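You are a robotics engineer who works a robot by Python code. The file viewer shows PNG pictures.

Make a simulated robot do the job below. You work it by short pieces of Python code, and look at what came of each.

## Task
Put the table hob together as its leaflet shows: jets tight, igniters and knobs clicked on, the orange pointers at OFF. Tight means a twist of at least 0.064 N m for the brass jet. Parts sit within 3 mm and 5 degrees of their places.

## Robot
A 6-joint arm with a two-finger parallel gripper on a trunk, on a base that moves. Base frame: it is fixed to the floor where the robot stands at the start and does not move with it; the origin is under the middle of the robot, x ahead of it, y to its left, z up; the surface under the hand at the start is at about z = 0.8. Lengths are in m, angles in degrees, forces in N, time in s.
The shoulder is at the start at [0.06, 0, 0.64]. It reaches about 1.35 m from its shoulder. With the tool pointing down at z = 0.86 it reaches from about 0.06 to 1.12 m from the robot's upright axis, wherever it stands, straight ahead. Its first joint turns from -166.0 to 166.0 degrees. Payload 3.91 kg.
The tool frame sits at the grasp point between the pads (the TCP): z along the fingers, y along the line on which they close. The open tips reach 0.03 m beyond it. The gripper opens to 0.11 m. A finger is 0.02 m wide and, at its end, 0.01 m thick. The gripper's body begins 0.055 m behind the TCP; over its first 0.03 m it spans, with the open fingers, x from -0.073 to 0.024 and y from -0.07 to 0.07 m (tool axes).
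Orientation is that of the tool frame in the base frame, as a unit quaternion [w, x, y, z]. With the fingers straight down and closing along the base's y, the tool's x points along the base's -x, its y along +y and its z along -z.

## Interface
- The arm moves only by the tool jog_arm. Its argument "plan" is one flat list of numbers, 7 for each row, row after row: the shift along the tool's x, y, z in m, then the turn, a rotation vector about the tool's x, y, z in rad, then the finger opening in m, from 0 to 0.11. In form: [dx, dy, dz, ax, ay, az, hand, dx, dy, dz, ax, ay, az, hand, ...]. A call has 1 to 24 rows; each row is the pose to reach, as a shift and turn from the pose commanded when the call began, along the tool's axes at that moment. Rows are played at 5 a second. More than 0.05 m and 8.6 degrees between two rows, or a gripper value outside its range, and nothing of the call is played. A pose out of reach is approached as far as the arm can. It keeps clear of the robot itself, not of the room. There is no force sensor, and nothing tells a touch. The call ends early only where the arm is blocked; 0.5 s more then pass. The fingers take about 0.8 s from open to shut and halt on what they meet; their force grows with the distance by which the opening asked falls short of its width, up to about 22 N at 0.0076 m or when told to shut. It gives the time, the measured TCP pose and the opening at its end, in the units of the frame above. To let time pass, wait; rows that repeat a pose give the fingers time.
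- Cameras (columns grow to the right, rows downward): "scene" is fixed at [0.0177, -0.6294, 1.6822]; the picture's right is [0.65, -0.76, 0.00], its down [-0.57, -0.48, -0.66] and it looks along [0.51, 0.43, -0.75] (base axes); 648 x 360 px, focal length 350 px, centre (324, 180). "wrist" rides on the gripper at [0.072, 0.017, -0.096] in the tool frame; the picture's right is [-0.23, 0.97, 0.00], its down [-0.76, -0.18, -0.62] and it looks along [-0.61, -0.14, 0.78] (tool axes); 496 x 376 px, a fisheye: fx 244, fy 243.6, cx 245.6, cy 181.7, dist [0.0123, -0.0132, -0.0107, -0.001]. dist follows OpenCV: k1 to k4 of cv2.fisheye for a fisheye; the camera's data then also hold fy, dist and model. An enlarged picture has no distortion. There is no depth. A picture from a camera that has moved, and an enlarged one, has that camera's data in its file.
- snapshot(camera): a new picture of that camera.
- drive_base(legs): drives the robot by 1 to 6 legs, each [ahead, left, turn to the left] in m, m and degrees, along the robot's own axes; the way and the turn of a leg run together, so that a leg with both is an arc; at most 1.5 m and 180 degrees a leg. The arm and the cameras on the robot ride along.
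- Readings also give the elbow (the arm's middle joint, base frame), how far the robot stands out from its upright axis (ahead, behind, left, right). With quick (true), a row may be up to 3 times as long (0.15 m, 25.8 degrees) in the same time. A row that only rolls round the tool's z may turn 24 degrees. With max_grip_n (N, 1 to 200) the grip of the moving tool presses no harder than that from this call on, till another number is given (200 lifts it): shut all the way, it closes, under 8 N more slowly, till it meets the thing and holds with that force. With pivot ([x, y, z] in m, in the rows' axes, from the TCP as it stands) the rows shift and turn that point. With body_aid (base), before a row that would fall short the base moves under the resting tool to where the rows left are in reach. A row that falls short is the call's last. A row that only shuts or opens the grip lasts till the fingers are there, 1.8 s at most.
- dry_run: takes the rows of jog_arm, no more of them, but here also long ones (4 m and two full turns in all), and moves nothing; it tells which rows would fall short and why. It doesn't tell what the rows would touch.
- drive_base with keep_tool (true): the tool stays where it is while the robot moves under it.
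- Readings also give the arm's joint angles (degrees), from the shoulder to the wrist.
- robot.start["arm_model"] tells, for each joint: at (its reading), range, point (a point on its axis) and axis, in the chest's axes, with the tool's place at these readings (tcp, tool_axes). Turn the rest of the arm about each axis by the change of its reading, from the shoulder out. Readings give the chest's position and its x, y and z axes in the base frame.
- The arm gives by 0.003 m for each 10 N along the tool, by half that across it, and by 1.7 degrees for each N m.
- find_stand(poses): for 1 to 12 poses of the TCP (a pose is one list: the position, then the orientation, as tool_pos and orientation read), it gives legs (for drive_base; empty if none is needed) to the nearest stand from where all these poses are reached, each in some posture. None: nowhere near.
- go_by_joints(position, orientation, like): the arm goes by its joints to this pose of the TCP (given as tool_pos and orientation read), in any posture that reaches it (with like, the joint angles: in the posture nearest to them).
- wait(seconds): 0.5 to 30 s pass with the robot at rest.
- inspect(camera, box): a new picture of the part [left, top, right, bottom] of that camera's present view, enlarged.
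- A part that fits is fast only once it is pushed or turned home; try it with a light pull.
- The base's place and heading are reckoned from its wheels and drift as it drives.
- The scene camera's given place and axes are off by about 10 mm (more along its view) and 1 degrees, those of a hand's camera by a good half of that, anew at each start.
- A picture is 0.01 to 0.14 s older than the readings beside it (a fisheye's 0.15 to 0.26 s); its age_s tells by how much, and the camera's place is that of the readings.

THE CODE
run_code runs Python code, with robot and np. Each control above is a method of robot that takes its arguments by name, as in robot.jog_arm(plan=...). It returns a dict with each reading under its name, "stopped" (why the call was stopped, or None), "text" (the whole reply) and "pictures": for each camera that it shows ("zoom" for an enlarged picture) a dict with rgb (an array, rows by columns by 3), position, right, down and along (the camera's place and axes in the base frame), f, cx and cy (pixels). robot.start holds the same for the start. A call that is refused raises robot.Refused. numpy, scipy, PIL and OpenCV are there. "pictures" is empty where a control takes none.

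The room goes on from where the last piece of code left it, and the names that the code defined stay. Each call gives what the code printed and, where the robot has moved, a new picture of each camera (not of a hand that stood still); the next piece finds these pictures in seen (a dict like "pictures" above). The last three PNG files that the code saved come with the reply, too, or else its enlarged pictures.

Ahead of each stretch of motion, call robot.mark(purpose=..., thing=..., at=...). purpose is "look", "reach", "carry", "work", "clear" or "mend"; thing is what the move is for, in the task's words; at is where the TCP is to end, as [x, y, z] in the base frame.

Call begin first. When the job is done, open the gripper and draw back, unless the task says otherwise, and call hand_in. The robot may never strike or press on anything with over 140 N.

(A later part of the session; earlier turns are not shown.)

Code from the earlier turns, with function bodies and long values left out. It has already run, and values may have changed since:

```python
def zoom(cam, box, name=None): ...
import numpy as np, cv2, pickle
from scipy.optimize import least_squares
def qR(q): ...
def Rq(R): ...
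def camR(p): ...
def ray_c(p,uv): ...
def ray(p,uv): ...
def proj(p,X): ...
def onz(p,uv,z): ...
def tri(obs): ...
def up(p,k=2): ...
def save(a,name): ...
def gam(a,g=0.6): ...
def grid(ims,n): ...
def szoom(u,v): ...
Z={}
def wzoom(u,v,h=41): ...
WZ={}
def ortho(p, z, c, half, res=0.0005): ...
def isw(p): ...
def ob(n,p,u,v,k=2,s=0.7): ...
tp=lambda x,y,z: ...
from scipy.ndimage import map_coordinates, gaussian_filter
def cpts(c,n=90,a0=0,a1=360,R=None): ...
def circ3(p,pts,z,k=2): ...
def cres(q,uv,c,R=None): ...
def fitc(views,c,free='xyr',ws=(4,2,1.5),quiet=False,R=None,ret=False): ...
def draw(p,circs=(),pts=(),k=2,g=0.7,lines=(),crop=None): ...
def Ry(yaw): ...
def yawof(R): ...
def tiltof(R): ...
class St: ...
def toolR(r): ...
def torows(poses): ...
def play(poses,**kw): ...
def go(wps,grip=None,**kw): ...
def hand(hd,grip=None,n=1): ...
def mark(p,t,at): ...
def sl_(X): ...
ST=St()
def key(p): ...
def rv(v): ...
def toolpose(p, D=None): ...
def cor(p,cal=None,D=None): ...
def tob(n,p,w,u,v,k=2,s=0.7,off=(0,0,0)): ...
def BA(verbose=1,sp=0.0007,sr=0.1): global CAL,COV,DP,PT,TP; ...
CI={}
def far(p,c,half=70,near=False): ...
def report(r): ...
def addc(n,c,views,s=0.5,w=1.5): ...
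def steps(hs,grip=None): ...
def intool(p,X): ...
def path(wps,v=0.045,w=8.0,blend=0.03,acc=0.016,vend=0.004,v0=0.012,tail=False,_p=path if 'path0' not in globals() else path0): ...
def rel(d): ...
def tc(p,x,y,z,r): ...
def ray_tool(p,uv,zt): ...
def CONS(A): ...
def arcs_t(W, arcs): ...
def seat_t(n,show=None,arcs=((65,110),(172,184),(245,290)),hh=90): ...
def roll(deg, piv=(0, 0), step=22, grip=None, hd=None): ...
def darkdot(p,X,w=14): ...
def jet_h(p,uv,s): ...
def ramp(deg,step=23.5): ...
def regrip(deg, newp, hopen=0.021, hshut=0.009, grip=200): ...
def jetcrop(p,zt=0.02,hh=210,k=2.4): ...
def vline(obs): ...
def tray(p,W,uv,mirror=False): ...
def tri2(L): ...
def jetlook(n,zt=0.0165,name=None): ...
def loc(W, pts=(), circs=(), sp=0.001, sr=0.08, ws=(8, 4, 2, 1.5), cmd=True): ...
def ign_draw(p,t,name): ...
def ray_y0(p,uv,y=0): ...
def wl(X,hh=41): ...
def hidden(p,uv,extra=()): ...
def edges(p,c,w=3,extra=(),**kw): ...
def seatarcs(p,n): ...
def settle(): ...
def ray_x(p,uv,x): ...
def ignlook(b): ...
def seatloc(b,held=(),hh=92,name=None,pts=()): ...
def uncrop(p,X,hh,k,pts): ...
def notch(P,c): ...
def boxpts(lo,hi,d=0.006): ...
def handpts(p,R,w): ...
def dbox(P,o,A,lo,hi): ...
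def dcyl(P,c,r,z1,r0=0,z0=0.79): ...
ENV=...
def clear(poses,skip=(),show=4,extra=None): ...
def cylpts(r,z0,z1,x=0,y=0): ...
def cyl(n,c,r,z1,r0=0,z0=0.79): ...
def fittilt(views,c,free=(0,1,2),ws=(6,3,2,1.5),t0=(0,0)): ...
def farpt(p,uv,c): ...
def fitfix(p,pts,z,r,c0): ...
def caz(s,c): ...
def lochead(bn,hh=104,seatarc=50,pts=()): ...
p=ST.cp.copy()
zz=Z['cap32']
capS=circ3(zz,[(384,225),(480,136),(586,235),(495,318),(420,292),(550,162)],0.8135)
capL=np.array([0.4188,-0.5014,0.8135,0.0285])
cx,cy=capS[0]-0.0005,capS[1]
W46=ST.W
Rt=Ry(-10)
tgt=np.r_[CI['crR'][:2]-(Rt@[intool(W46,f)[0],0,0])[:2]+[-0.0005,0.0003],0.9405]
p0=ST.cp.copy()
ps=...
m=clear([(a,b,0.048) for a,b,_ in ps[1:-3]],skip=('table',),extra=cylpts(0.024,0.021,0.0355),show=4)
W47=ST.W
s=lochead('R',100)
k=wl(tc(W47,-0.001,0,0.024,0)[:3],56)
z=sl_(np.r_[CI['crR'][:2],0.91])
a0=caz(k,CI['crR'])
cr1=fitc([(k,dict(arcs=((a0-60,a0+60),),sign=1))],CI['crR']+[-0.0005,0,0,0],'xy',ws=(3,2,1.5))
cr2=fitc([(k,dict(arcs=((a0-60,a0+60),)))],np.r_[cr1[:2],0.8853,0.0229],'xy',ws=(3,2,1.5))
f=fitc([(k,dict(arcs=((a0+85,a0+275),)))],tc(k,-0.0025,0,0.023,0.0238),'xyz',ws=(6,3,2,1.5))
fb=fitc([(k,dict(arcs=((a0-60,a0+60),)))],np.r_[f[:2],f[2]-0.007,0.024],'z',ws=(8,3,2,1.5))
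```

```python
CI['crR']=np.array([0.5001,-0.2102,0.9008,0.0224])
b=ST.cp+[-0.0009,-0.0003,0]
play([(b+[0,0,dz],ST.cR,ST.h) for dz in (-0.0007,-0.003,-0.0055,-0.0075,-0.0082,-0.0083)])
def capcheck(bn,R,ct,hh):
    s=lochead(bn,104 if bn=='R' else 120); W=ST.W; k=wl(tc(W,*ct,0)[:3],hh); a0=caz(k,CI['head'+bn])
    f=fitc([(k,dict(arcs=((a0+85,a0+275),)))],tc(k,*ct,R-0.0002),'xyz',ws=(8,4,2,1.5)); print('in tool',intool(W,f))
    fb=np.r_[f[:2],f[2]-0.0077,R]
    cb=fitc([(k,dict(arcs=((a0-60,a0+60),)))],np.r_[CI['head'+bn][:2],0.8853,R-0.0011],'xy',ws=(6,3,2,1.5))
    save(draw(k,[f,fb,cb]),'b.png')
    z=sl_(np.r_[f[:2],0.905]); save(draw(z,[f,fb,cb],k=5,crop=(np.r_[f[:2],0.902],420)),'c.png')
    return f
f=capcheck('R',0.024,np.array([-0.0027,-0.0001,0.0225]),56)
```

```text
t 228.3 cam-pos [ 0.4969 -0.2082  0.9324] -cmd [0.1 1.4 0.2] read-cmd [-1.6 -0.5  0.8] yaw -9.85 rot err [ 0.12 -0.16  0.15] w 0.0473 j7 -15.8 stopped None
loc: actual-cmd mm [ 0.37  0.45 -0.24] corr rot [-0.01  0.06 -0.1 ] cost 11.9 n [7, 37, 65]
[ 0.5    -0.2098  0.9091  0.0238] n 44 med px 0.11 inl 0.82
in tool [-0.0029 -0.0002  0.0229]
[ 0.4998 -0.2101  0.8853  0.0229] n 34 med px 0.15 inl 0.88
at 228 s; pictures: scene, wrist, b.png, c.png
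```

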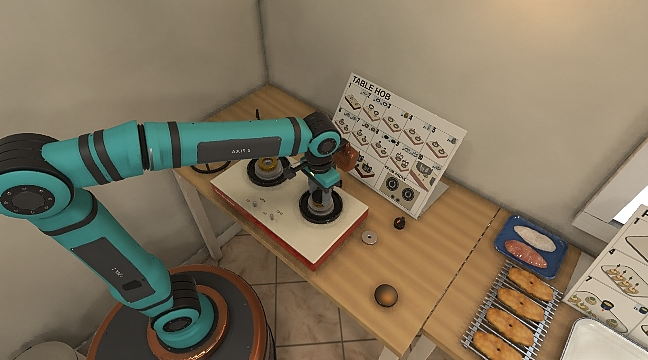

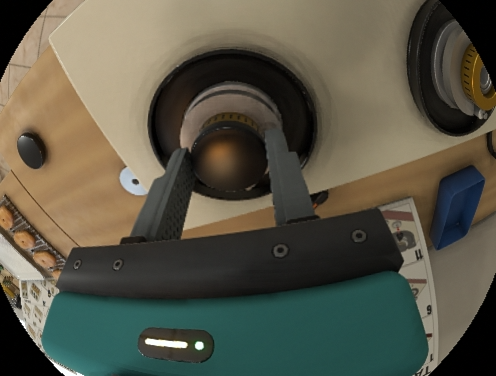

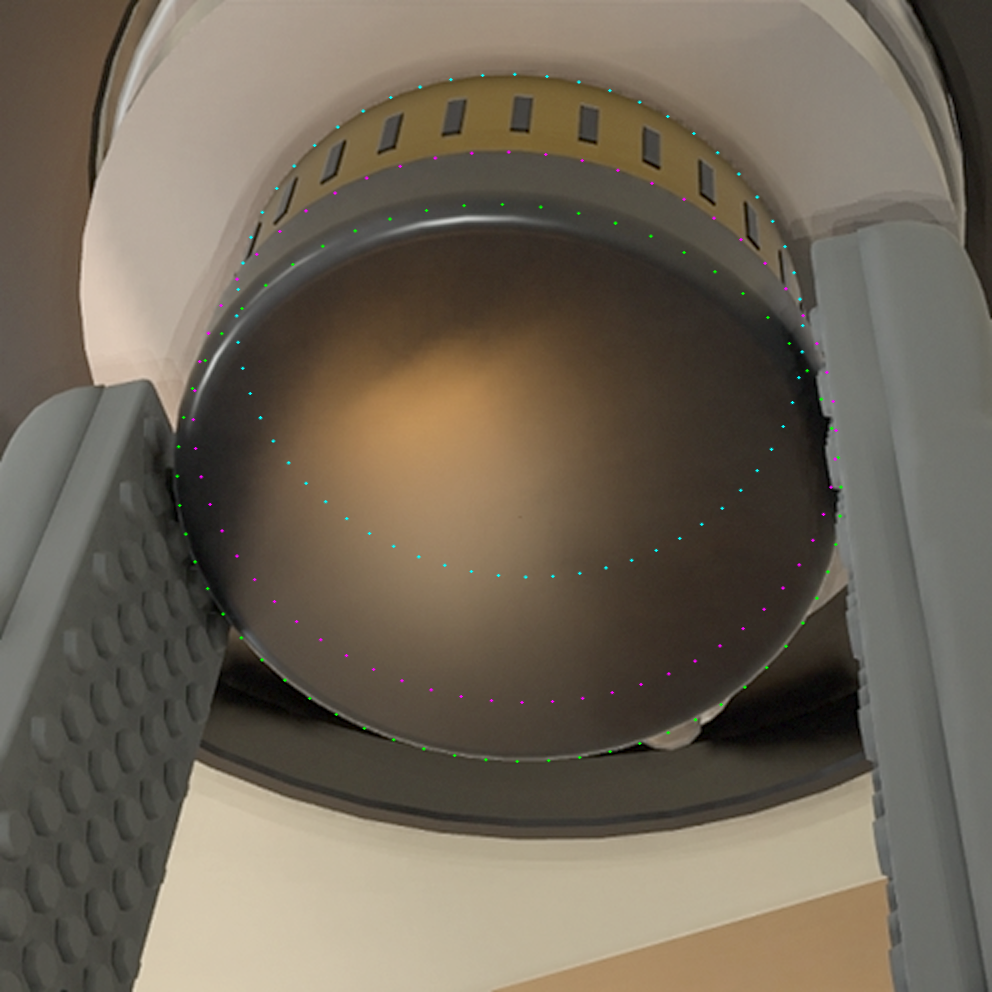

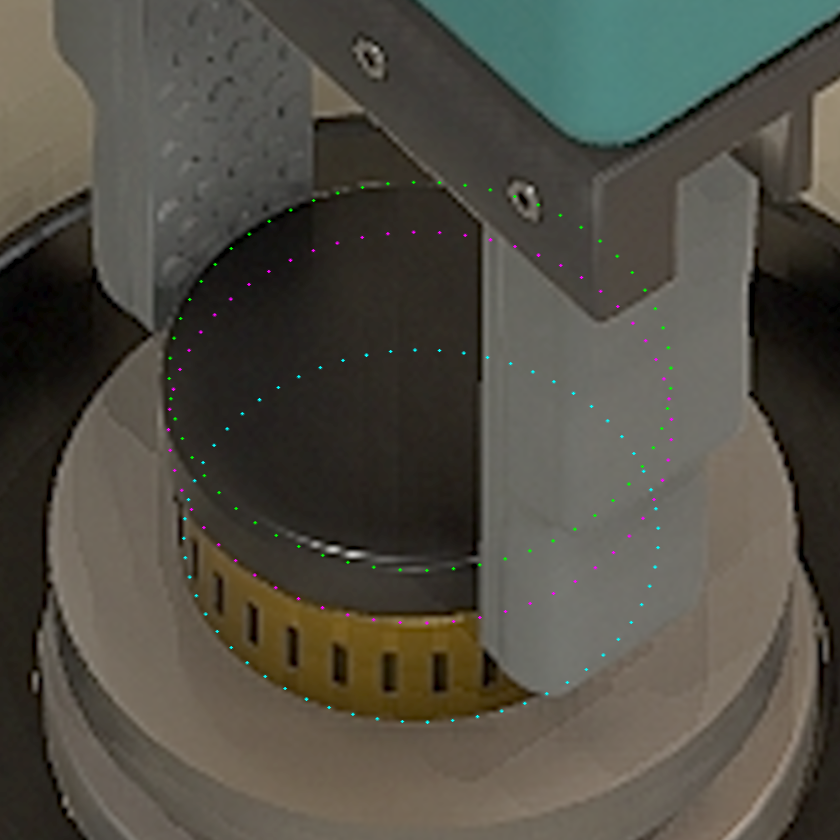

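```python
p=ST.cp.copy()
mark('clear','small black cap',p+[0,0,0.025])
hand(0.058)
cyl('capR',f[:2],0.024,0.9103)
cx,cy=0.4197,-0.5018
mark('reach','large black cap',[cx,cy,0.8352])
ps=path([(p+[0,0,0.028],None,0.058),([0.455,-0.36,0.955],-10,0.076),([cx+0.002,cy+0.01,0.905],-10,0.076),([cx,cy,0.853],-10,0.076),([cx,cy,0.8352],-10,0.076,0.014)],v=0.047,w=8,blend=0.04,tail=True)
print(len(ps)); m=clear(ps[2:],skip=('table','capL'),show=5)
assert m>0.012
play(ps)
W48=ST.W; k=wl(capL[:3],62); a0=caz(k,capL)
f=fitc([(k,dict(arcs=((a0+75,a0+285),)))],[cx,cy,0.8123,0.0298],'xyz',ws=(14,10,5,2,1.5)); print(intool(W48,f))
save(draw(k,[f]),'a.png')
z=sl_(np.r_[CI['crR'][:2],0.905]); save(draw(z,[np.r_[CI['crR'][:2],0.9088,0.0238],np.r_[CI['crR'][:2],0.9011,0.024],CI['headR']],k=5,crop=(np.r_[CI['crR'][:2],0.9],450)),'c.png')
```

```text
t 229.0 cam-pos [ 0.4971 -0.2079  0.9323] -cmd [0.3 1.6 0.1] read-cmd [-1.4 -0.2  0.8] yaw -9.85 rot err [ 0.15 -0.11  0.15] w 0.0582 j7 -15.8 stopped None
13
fingers-capR 17 mm @0; fingers-crR 27 mm @0; fingers-hubR 33 mm @0; fingers-tubeR 37 mm @0; fingers-headR 42 mm @0
t 232.0 cam-pos [ 0.419  -0.5019  0.833 ] -cmd [-0.7 -0.1 -2.2] read-cmd [-0.8  1.3 -2. ] yaw -9.93 rot err [0.22 0.04 0.07] w 0.0762 j7 -44.6 stopped None
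[ 0.4189 -0.5016  0.8107  0.0298] n 70 med px 0.17 inl 0.99
[0.0002 0.0002 0.0223]
at 232 s; pictures: scene, wrist, a.png, c.png
```

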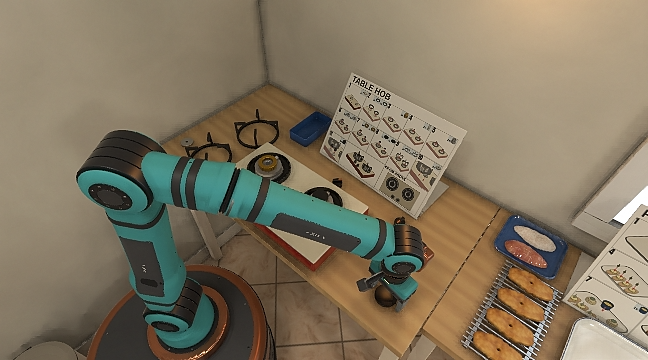

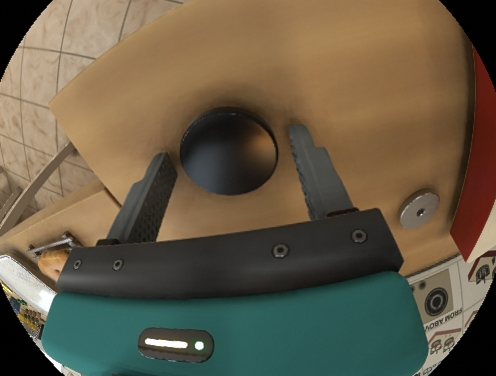

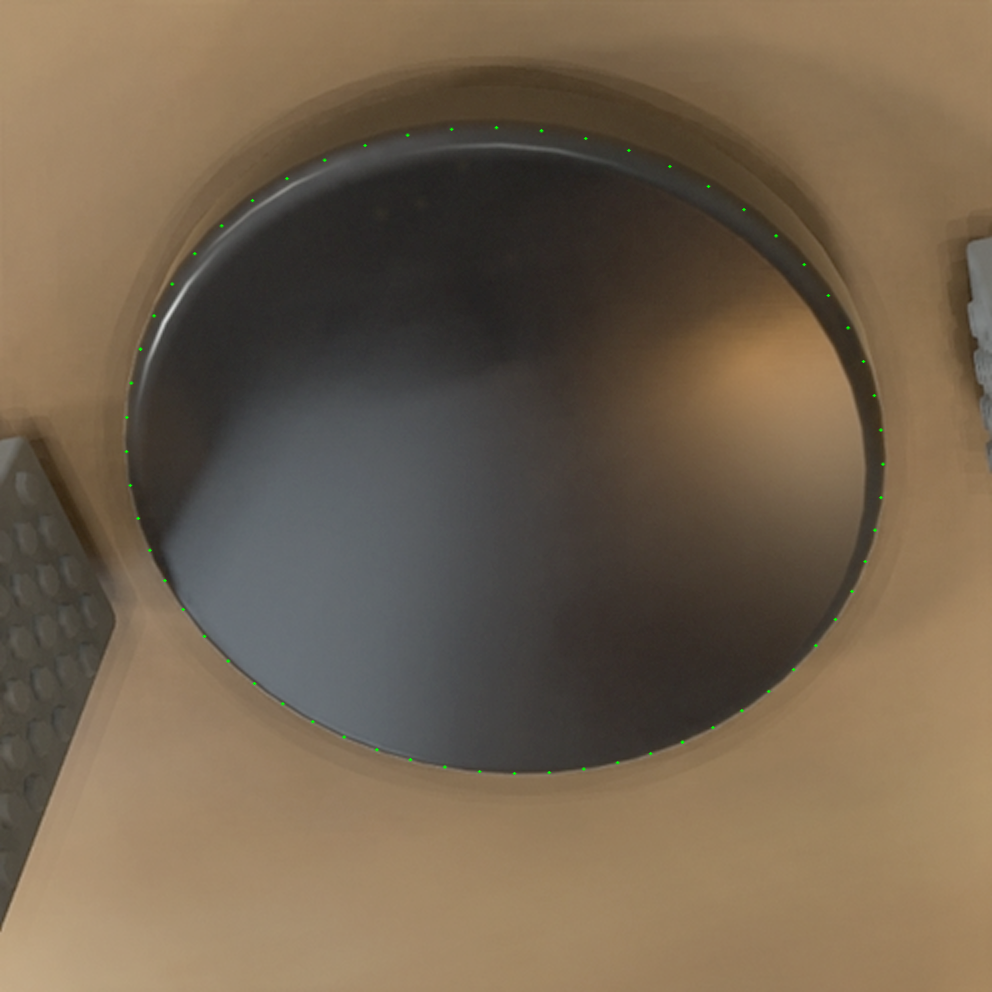

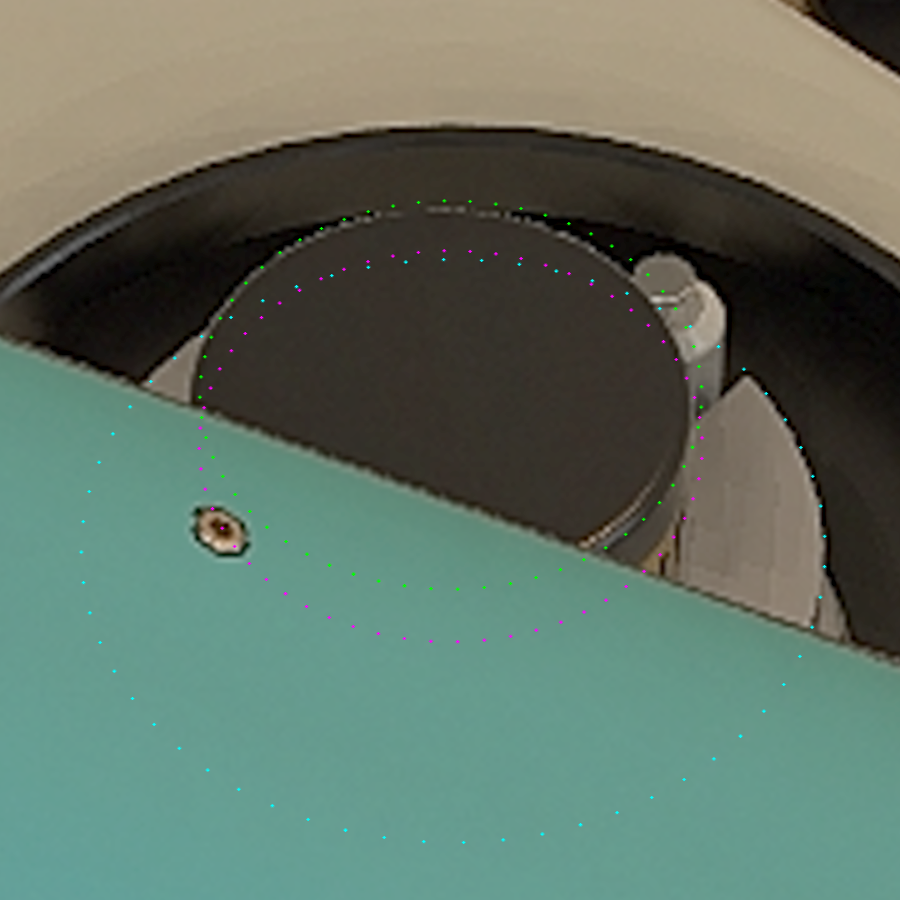

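```python
WZ['48d']=wl(PT['discR'],30)
hand(0.0552); print(ST.w); ENV.pop('capL')
Rt=Ry(-10); tgt=np.r_[CI['crLp'][:2]+[-0.0008,0.0002],0.9405]
mark('carry','large black cap',[tgt[0],tgt[1],0.9315])
p0=ST.cp.copy()
ps=path([(p0+[0,0,0.06],None,None),([0.44,-0.36,0.955],None,None),([0.48,-0.12,0.972],None,None),(tgt+[-0.002,-0.01,0.022],None,None),(tgt,None,None,0.012)],v=0.047,blend=0.04,tail=True)
print(len(ps)); m=clear([(a,b,0.06) for a,b,_ in ps[1:-3]],skip=('table',),extra=cylpts(0.03,0.021,0.0355),show=4)
assert m>0.01
play(ps); settle()
W49=ST.W; s=lochead('L',116); k=wl(tc(W49,0,0,0.024,0)[:3],66); a0=caz(k,CI['crLp'])
cr1=fitc([(k,dict(arcs=((a0-60,a0+60),),sign=1))],CI['crLp'],'xy',ws=(3,2,1.5))
cr2=fitc([(k,dict(arcs=((a0-60,a0+60),)))],np.r_[cr1[:2],0.8853,0.0289],'xy',ws=(3,2,1.5))
f=fitc([(k,dict(arcs=((a0+85,a0+275),)))],tc(k,0.0002,0,0.0223,0.0298),'xyz',ws=(8,5,3,2,1.5)); print(intool(W49,f))
fb=fitc([(k,dict(arcs=((a0-60,a0+60),)))],np.r_[f[:2],f[2]-0.0077,0.030],'xy',ws=(3,2,1.5))
save(draw(k,[cr1,f,fb,cr2]),'b.png')
z=sl_(np.r_[CI['crLp'][:2],0.91]); save(draw(z,[cr1,f,fb,cr2,CI['headL']],k=5,crop=(np.r_[CI['crLp'][:2],0.9],450)),'c.png')
z2=sl_(np.r_[CI['crR'][:2],0.905]); save(draw(z2,[np.r_[CI['crR'][:2],0.9088,0.0238],np.r_[CI['crR'][:2],0.9011,0.024],CI['headR'],np.r_[CI['crR'][:2],0.8853,0.0229]],k=5,crop=(np.r_[CI['crR'][:2],0.895],450)),'a.png')
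```

```text
t 232.9 cam-pos [ 0.4205 -0.5018  0.8344] -cmd [ 0.8  0.  -0.8] read-cmd [ 0.2 -0.5 -0.7] yaw -9.84 rot err [-0.08 -0.15  0.16] w 0.0589 j7 -44.6 stopped None
0.0589
18
held-capR 17 mm @6; held-crL 22 mm @13; fingers-capR 23 mm @6; held-ignL 26 mm @13
t 237.2 cam-pos [0.5017 0.0105 0.9399] -cmd [-0.7  0.4 -0.6] read-cmd [-1.   0.2  1.7] yaw -9.97 rot err [-0.14 -0.2   0.03] w 0.0589 j7 11.4 stopped None
t 237.7 cam-pos [0.5017 0.0105 0.9399] -cmd [-0.7  0.4 -0.6] read-cmd [-0.9  0.2  1.7] yaw -9.97 rot err [-0.14 -0.2   0.03] w 0.0589 j7 11.4 stopped None
loc: actual-cmd mm [ 0.92 -0.78  0.24] corr rot [ 0.08  0.3  -0.04] cost 23.4 n [22, 41, 66]
[0.5034 0.0098 0.9011 0.0284] n 35 med px 0.12 inl 1.00
[0.5032 0.0097 0.8853 0.0289] n 35 med px 0.16 inl 0.86
[0.5022 0.0095 0.919  0.0298] n 45 med px 0.13 inl 1.00
[0.0011 0.     0.0217]
[0.5026 0.0094 0.9113 0.03  ] n 36 med px 0.11 inl 0.94
at 238 s; pictures: scene, wrist, b.png, c.png, a.png
```

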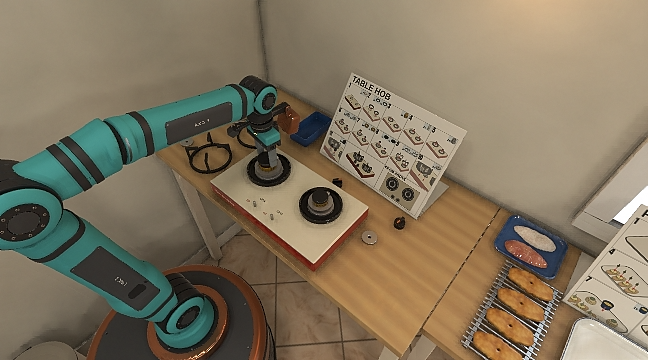

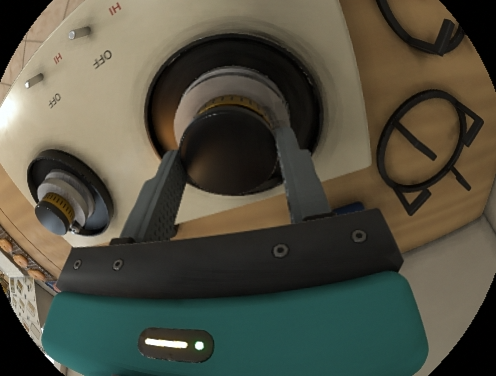

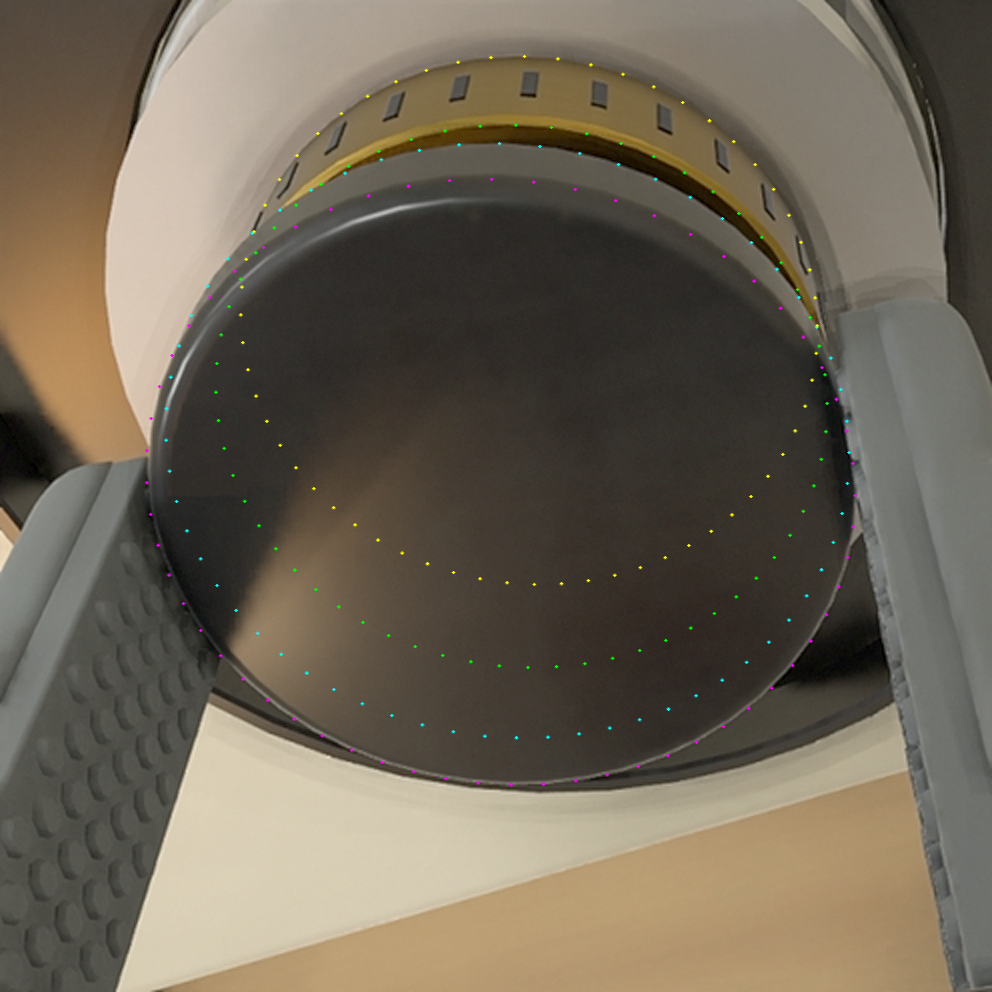

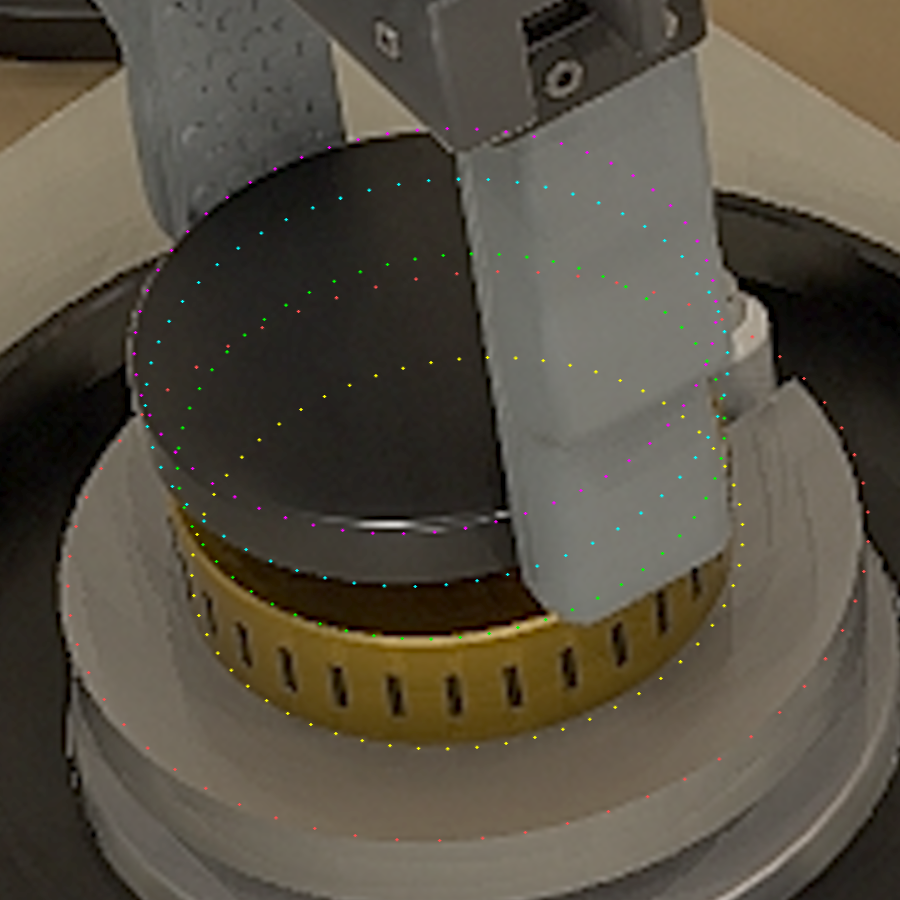

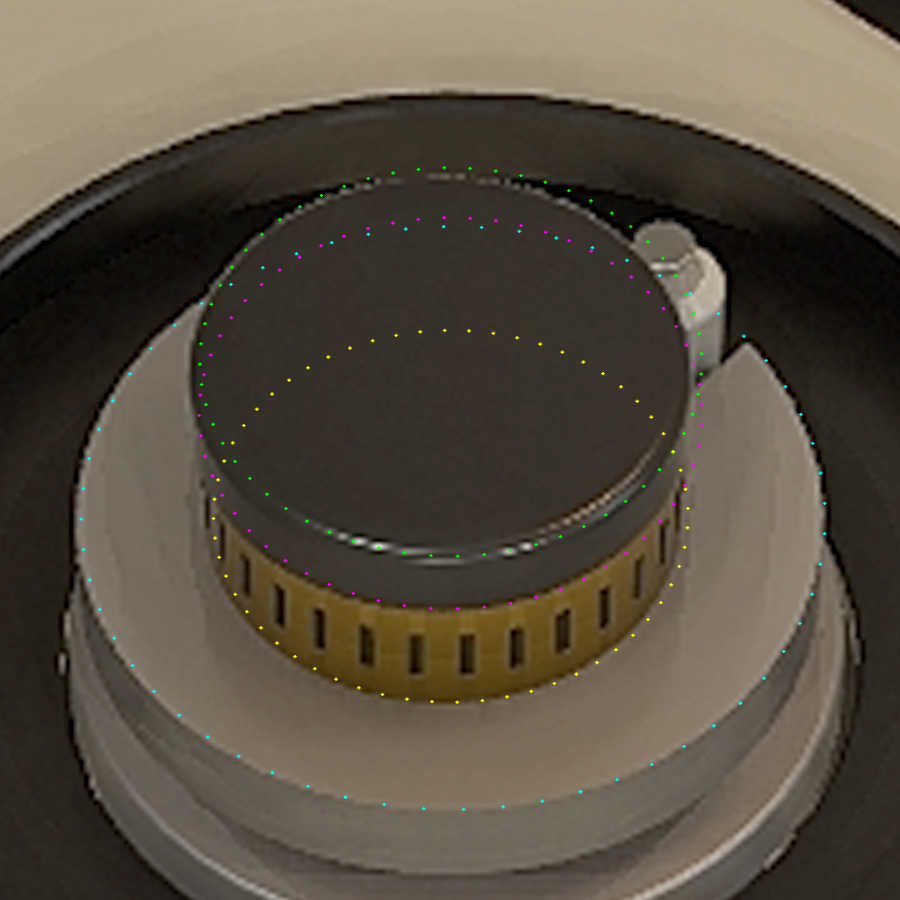

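```python
WZ['49l']=wl(np.array([0.6446,0.2255,0.83]),76); WZ['49s']=wl(np.array([0.4463,0.2551,0.83]),60)
b=ST.cp+[0.0008,0.0003,0]
play([(b+[0,0,dz],ST.cR,ST.h) for dz in (-0.001,-0.004,-0.007,-0.009,-0.0097,-0.0098)])
f=capcheck('L',0.030,np.array([0.0008,0,0.022]),66)
```

```text
t 239.2 cam-pos [0.5024 0.0104 0.9306] -cmd [-0.8 -0.  -0.1] read-cmd [-1.8  0.6 -0.4] yaw -9.89 rot err [-0.08 -0.21  0.11] w 0.0589 j7 11.4 stopped None
loc: actual-cmd mm [ 0.76 -0.53  0.14] corr rot [ 0.05  0.33 -0.08] cost 21.4 n [24, 39, 66]
[0.5035 0.0097 0.9083 0.0298] n 46 med px 0.10 inl 0.98
in tool [ 0.0004 -0.0002  0.0225]
[0.5032 0.0097 0.8853 0.0289] n 36 med px 0.15 inl 0.89
at 239 s; pictures: scene, wrist, b.png, c.png
```

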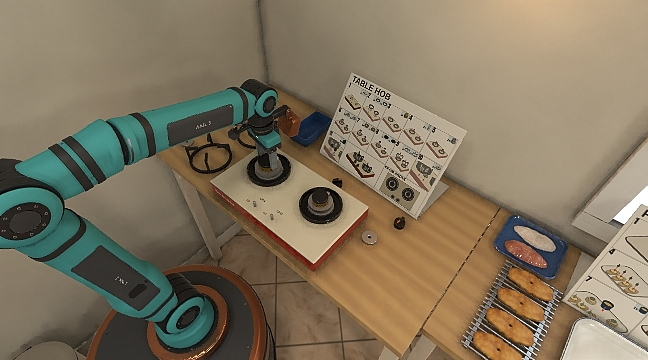

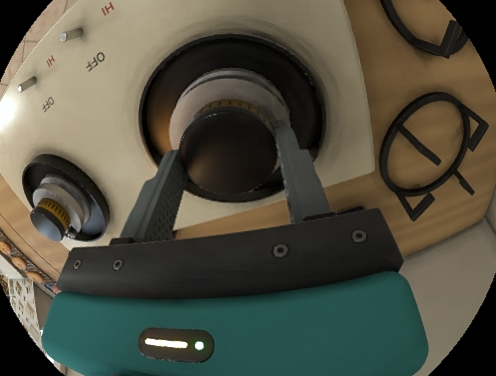

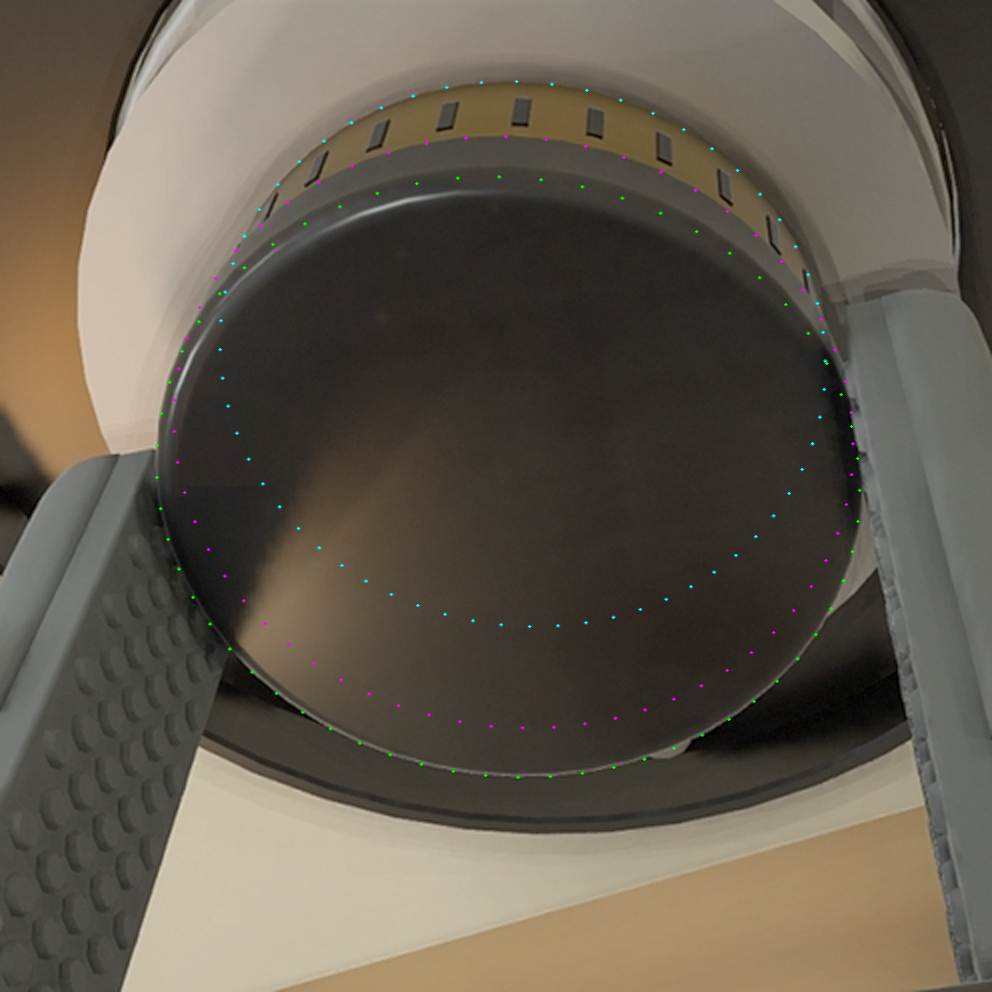

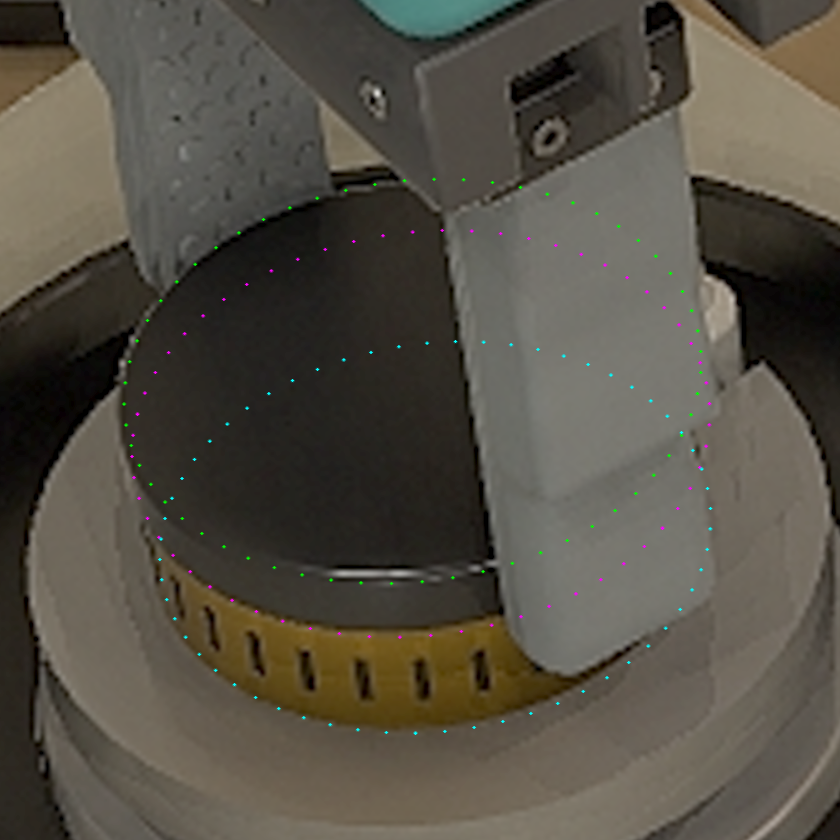

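```python
p=ST.cp.copy()
mark('clear','large black cap',p+[0,0,0.03])
hand(0.070); cyl('capL',f[:2],0.030,0.9103)
sL=np.array([0.6446,0.2255,0.8077,0.079]); sS=np.array([0.4463,0.2551,0.8077,0.074])
save(draw(WZ['49l'],[sL,sL-[0,0,0,0.008]],g=0.55),'a.png'); save(draw(Z['sL32'],[sL,sL-[0,0,0,0.008]],g=0.55),'b.png'); save(draw(WZ['32s'],[sS,sS-[0,0,0,0.008]],g=0.55),'c.png')
```

```text
t 239.8 cam-pos [0.5021 0.0102 0.9306] -cmd [-1.1 -0.2 -0.1] read-cmd [-2.2  0.5 -0.3] yaw -9.89 rot err [-0.09 -0.17  0.11] w 0.0705 j7 11.4 stopped None
at 240 s; pictures: scene, wrist, a.png, b.png, c.png
```

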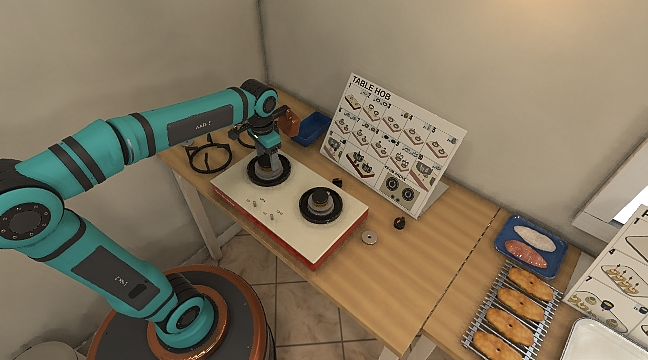

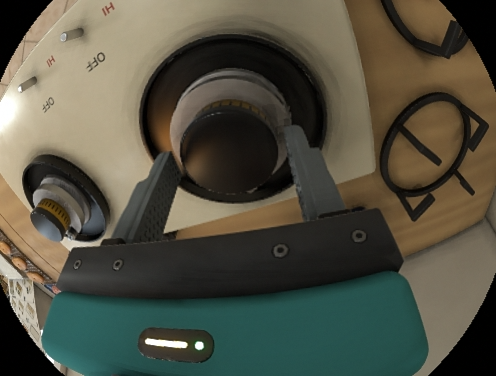

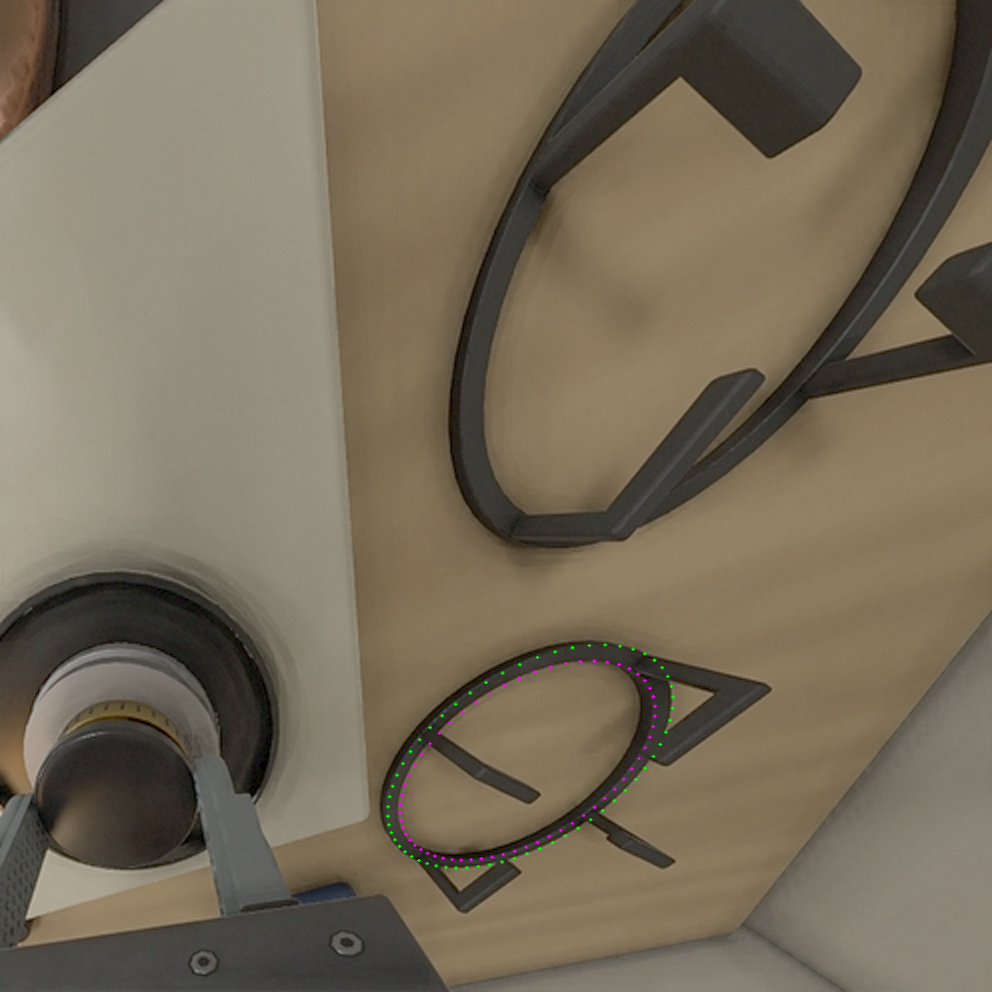

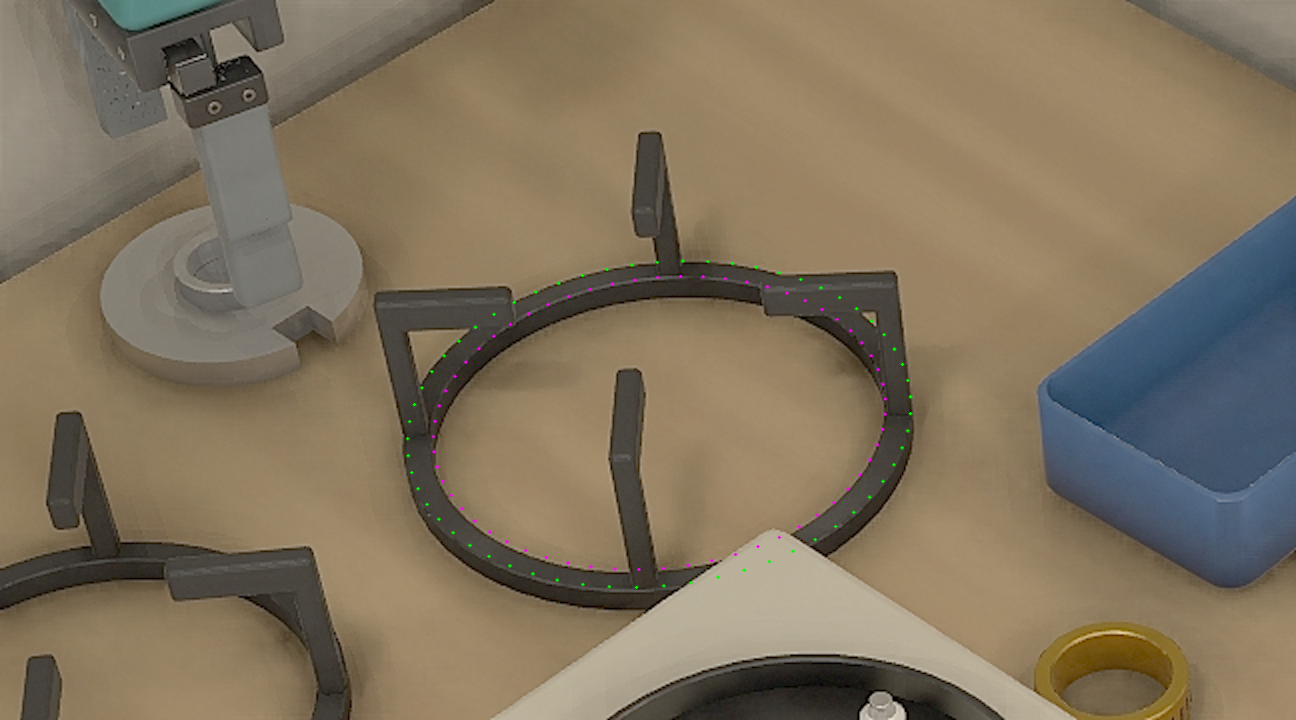

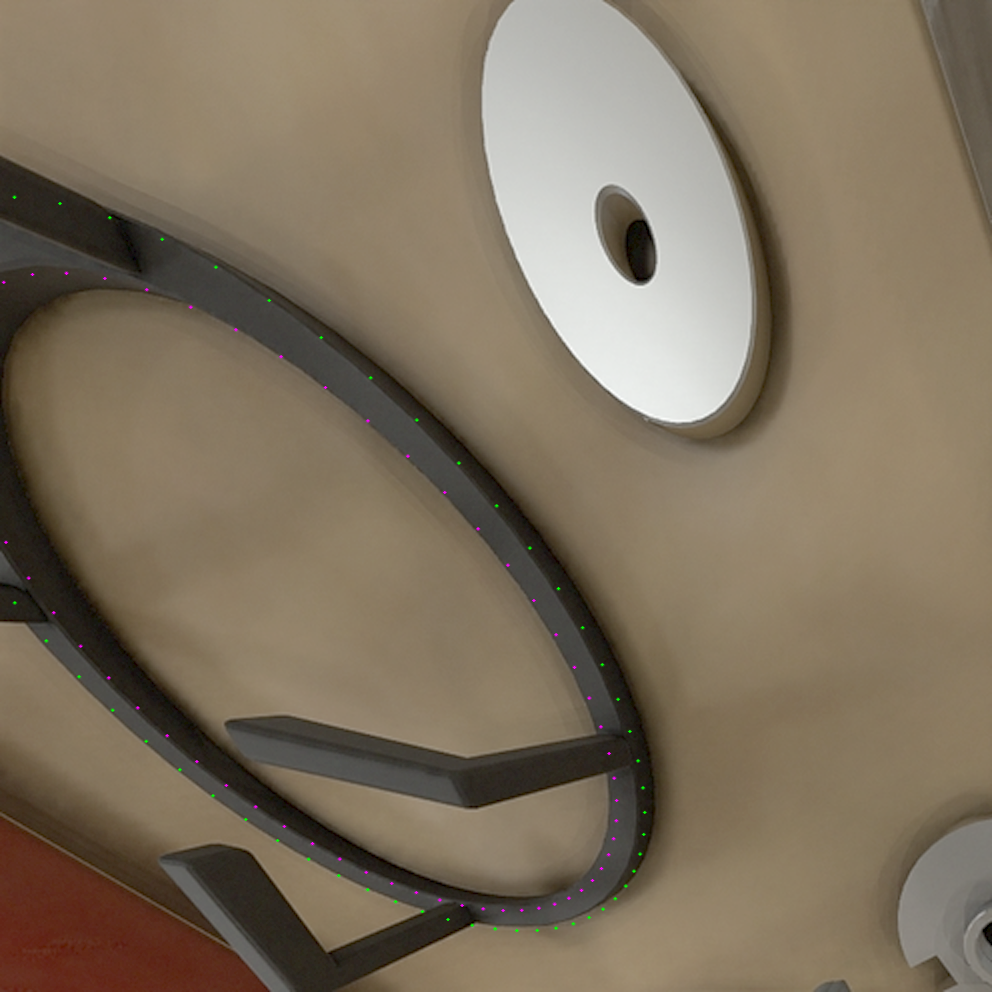

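```python
SP=['x','y','z','yaw','tx','ty','Ri','Ro','hr','w','ha','H','Ra','Rp0','Rp1']
def supR(m): return rv([m['tx'],m['ty'],0])@rv([0,0,m['yaw']])
def boxe(lo,hi,n=(6,1,8)):
    P=[];D=[]
    for ax in range(3):
        o=[i for i in range(3) if i!=ax]
        for a in(lo,hi):
            for b in(lo,hi):
                for t in (np.arange(n[ax])+0.5)/n[ax]:
                    p=np.zeros(3); p[ax]=lo[ax]+(hi[ax]-lo[ax])*(0.1+0.8*t); p[o[0]]=a[o[0]]; p[o[1]]=b[o[1]]; P.append(p); D.append(np.eye(3)[ax])
    return np.array(P),np.array(D)
def boxc(lo,hi): return np.array([[a[0],b[1],c[2]] for a in(lo,hi) for b in(lo,hi) for c in(lo,hi)])
def supmodel(m,solids=False):
    th=np.radians(np.arange(0,360,5)+2.5); cs_,sn=np.cos(th),np.sin(th); P=[];D=[];S=[]
    for r in(m['Ri'],m['Ro']):
        for z in(0,m['hr']): P.append(np.c_[r*cs_,r*sn,0*th+z]); D.append(np.c_[-sn,cs_,0*th])
    if solids:
        for i in range(72):
            j=(i+1)%72; S.append(np.array([[r*cs_[a],r*sn[a],z] for r in(m['Ri'],m['Ro']) for a in(i,j) for z in(0,m['hr'])]))
    for q in range(4):
        Q=rv([0,0,q*np.pi/2])
        for lo,hi,n in (([m['Ra'],-m['w']/2,m['H']-m['ha']],[m['Rp1'],m['w']/2,m['H']],(6,2,2)),([m['Rp0'],-m['w']/2,m['hr']],[m['Rp1'],m['w']/2,m['H']-m['ha']],(0,0,6))):
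            p,d=boxe(np.array(lo),np.array(hi),n); P.append(p@Q.T); D.append(d@Q.T)
            if solids: S.append(boxc(lo,hi)@Q.T)
    R=supR(m); t=np.array([m['x'],m['y'],m['z']])
    P=np.vstack(P)@R.T+t; D=np.vstack(D)@R.T
    return (P,D,[s@R.T+t for s in S]) if solids else (P,D)
def silmatch(p,model,m,w,thr=6,occ=None,dark=True):
    q=cor(p); P,D,S=model(m,True); H,Wd=p['rgb'].shape[:2]; K=3; M=np.zeros((H*K,Wd*K),np.uint8)
    for s in S:
        if ((s-q['position'])@q['along']).min()<0.01: continue
        u=np.clip(proj(q,s)*K-0.5,-2e4,2e4); cv2.fillConvexPoly(M,cv2.convexHull(np.round(u*4).astype(np.int32)),1,cv2.LINE_8,2)
    u=proj(q,P); t=proj(q,P+D*1e-4)-u; n=np.c_[t[:,1],-t[:,0]]; n/=np.maximum(np.linalg.norm(n,axis=1),1e-9)[:,None]
    ok=(u>w+3).all(1)&(u[:,0]<Wd-w-3)&(u[:,1]<H-w-3)&((P-q['position'])@q['along']>0.01)
    def mk(v): v=np.clip((v*K).astype(int),0,[Wd*K-1,H*K-1]); return M[v[:,1],v[:,0]]>0
    a,b=mk(u+n*1.0),mk(u-n*1.0); n=np.where(a[:,None],-n,n); ok&=(a!=b)&~mk(u+n*3)&mk(u-n*2)
    if 'w' in p and isw(p): ok&=~hidden(p,u)&~hidden(p,u+n*3)
    if occ is not None: ok&=~occ(q,u,P)
    im=gaussian_filter(p['rgb'].astype(float).mean(2),0.6); s=np.arange(-w,w+.01,0.1); I=[];U=[]
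    for i in np.where(ok)[0]:
        def Sm(d):
            X=u[i]+np.outer(s+d,n[i])-0.5; return map_coordinates(im,[X[:,1],X[:,0]],order=1)
        g=(Sm(.6)-Sm(-.6))*(1 if dark else -1); j=np.argmax(g)
        if g[j]<thr or j in(0,len(s)-1): continue
        lo=max(j-8,0); hi=min(j+9,len(s)); ww=np.maximum(g[lo:hi]-0.6*g[j],0)
        I.append(i); U.append(u[i]+n[i]*(ww@s[lo:hi])/ww.sum())
    I=np.array(I,int); return q,I,np.array(U).reshape(-1,2),n[I]
def silfit(views,model,m,free,ws=(5,3,2,1.5),prior=None,thr=6,occ=None,fs=0.5):
    m=dict(m); m0=dict(m)
    for w in ws:
        E=[silmatch(p,model,m,w,thr,occ) for p in views]
        def f(x):
            mm=dict(m); mm.update(zip(free,x)); P,_=model(mm)
            r=[((proj(q,P[I])-U)*n).sum(1) for q,I,U,n in E if len(I)]
            if prior: r.append([(mm[k]-m0[k])/s*0.5 for k,s in prior.items()])
            return np.concatenate(r)
        so=least_squares(f,[m[k] for k in free],loss='cauchy',f_scale=fs,x_scale=[1e-2 if k in('yaw','tx','ty') else 1e-3 for k in free]); m.update(zip(free,so.x))
    print({k:round(float(np.degrees(m[k]) if k in('yaw','tx','ty') else m[k]),2 if k in('yaw','tx','ty') else 4) for k in free},'n',[len(e[1]) for e in E],'med %.2f'%np.median(np.abs(so.fun)),'inl %.2f'%np.mean(np.abs(so.fun)<1))
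    return m
def drawm(p,model,m,k=2,g=0.55,**kw):
    im=draw(p,k=k,g=g,**kw); q=cor(p); P,_=model(m); P=P[(P-q['position'])@q['along']>0.01]
    for u in proj(q,P)*k:
        if np.all(np.abs(u)<5000): cv2.circle(im,(int(round((u[0]-.5)*8)),int(round((u[1]-.5)*8))),8,(0,255,0),-1,cv2.LINE_AA,3)
    return im
def yaw0(p,uvs,c,z):
    X=onz(cor(p),np.array(uvs)/2,z)[:,:2]; print(X.mean(0),np.linalg.norm(X-X.mean(0),axis=1)); a=np.arctan2(*(X-X.mean(0)).T[::-1]); print(np.degrees(a)); return np.angle(np.exp(4j*a).mean())/4
base=dict(z=0.7997,tx=0,ty=0,hr=0.008,w=0.007,ha=0.012,H=0.058)
yL=yaw0(Z['sL32'],[(650,133),(378,297),(894,274),(623,457)],sL,0.858); yS=yaw0(Z['sS32'],[(647,126),(364,314),(886,263),(608,468)],sS,0.858)
mL=dict(base,x=0.6446,y=0.2255,yaw=yL,Ri=0.072,Ro=0.080,Ra=0.038,Rp0=0.0725,Rp1=0.0795); mS=dict(base,x=0.4463,y=0.2551,yaw=yS,Ri=0.066,Ro=0.074,Ra=0.032,Rp0=0.0665,Rp1=0.0735)
fr=['x','y','yaw','Ri','Ro','hr','w','ha','H','Ra','Rp0','Rp1']
mL=silfit([Z['sL32'],WZ['49l'],WZ['42l']],supmodel,mL,fr); mS=silfit([Z['sS32'],WZ['32s'],WZ['49l']],supmodel,mS,fr)
save(drawm(Z['sL32'],supmodel,mL),'a.png'); save(drawm(Z['sS32'],supmodel,mS),'b.png'); save(drawm(WZ['32s'],supmodel,mS),'c.png')
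```

```text
[0.6459 0.2278] [0.0782 0.079  0.0789 0.0797]
[  44.4456  134.1923  -44.7502 -135.4743]
[0.4471 0.2573] [0.0724 0.0734 0.0729 0.0732]
[  48.1417  138.7169  -40.6076 -131.4674]
{'x': 0.6435, 'y': 0.2246, 'yaw': 44.31, 'Ri': 0.0711, 'Ro': 0.0796, 'hr': 0.0082, 'w': 0.0075, 'ha': 0.0102, 'H': 0.0608, 'Ra': 0.0381, 'Rp0': 0.0728, 'Rp1': 0.0794} n [212, 242, 254] med 0.26 inl 0.96
{'x': 0.4453, 'y': 0.255, 'yaw': -41.44, 'Ri': 0.0653, 'Ro': 0.0738, 'hr': 0.0082, 'w': 0.0073, 'ha': 0.0098, 'H': 0.0607, 'Ra': 0.0318, 'Rp0': 0.066, 'Rp1': 0.0734} n [214, 114, 87] med 0.31 inl 0.93
at 240 s; pictures: a.png, b.png, c.png
```

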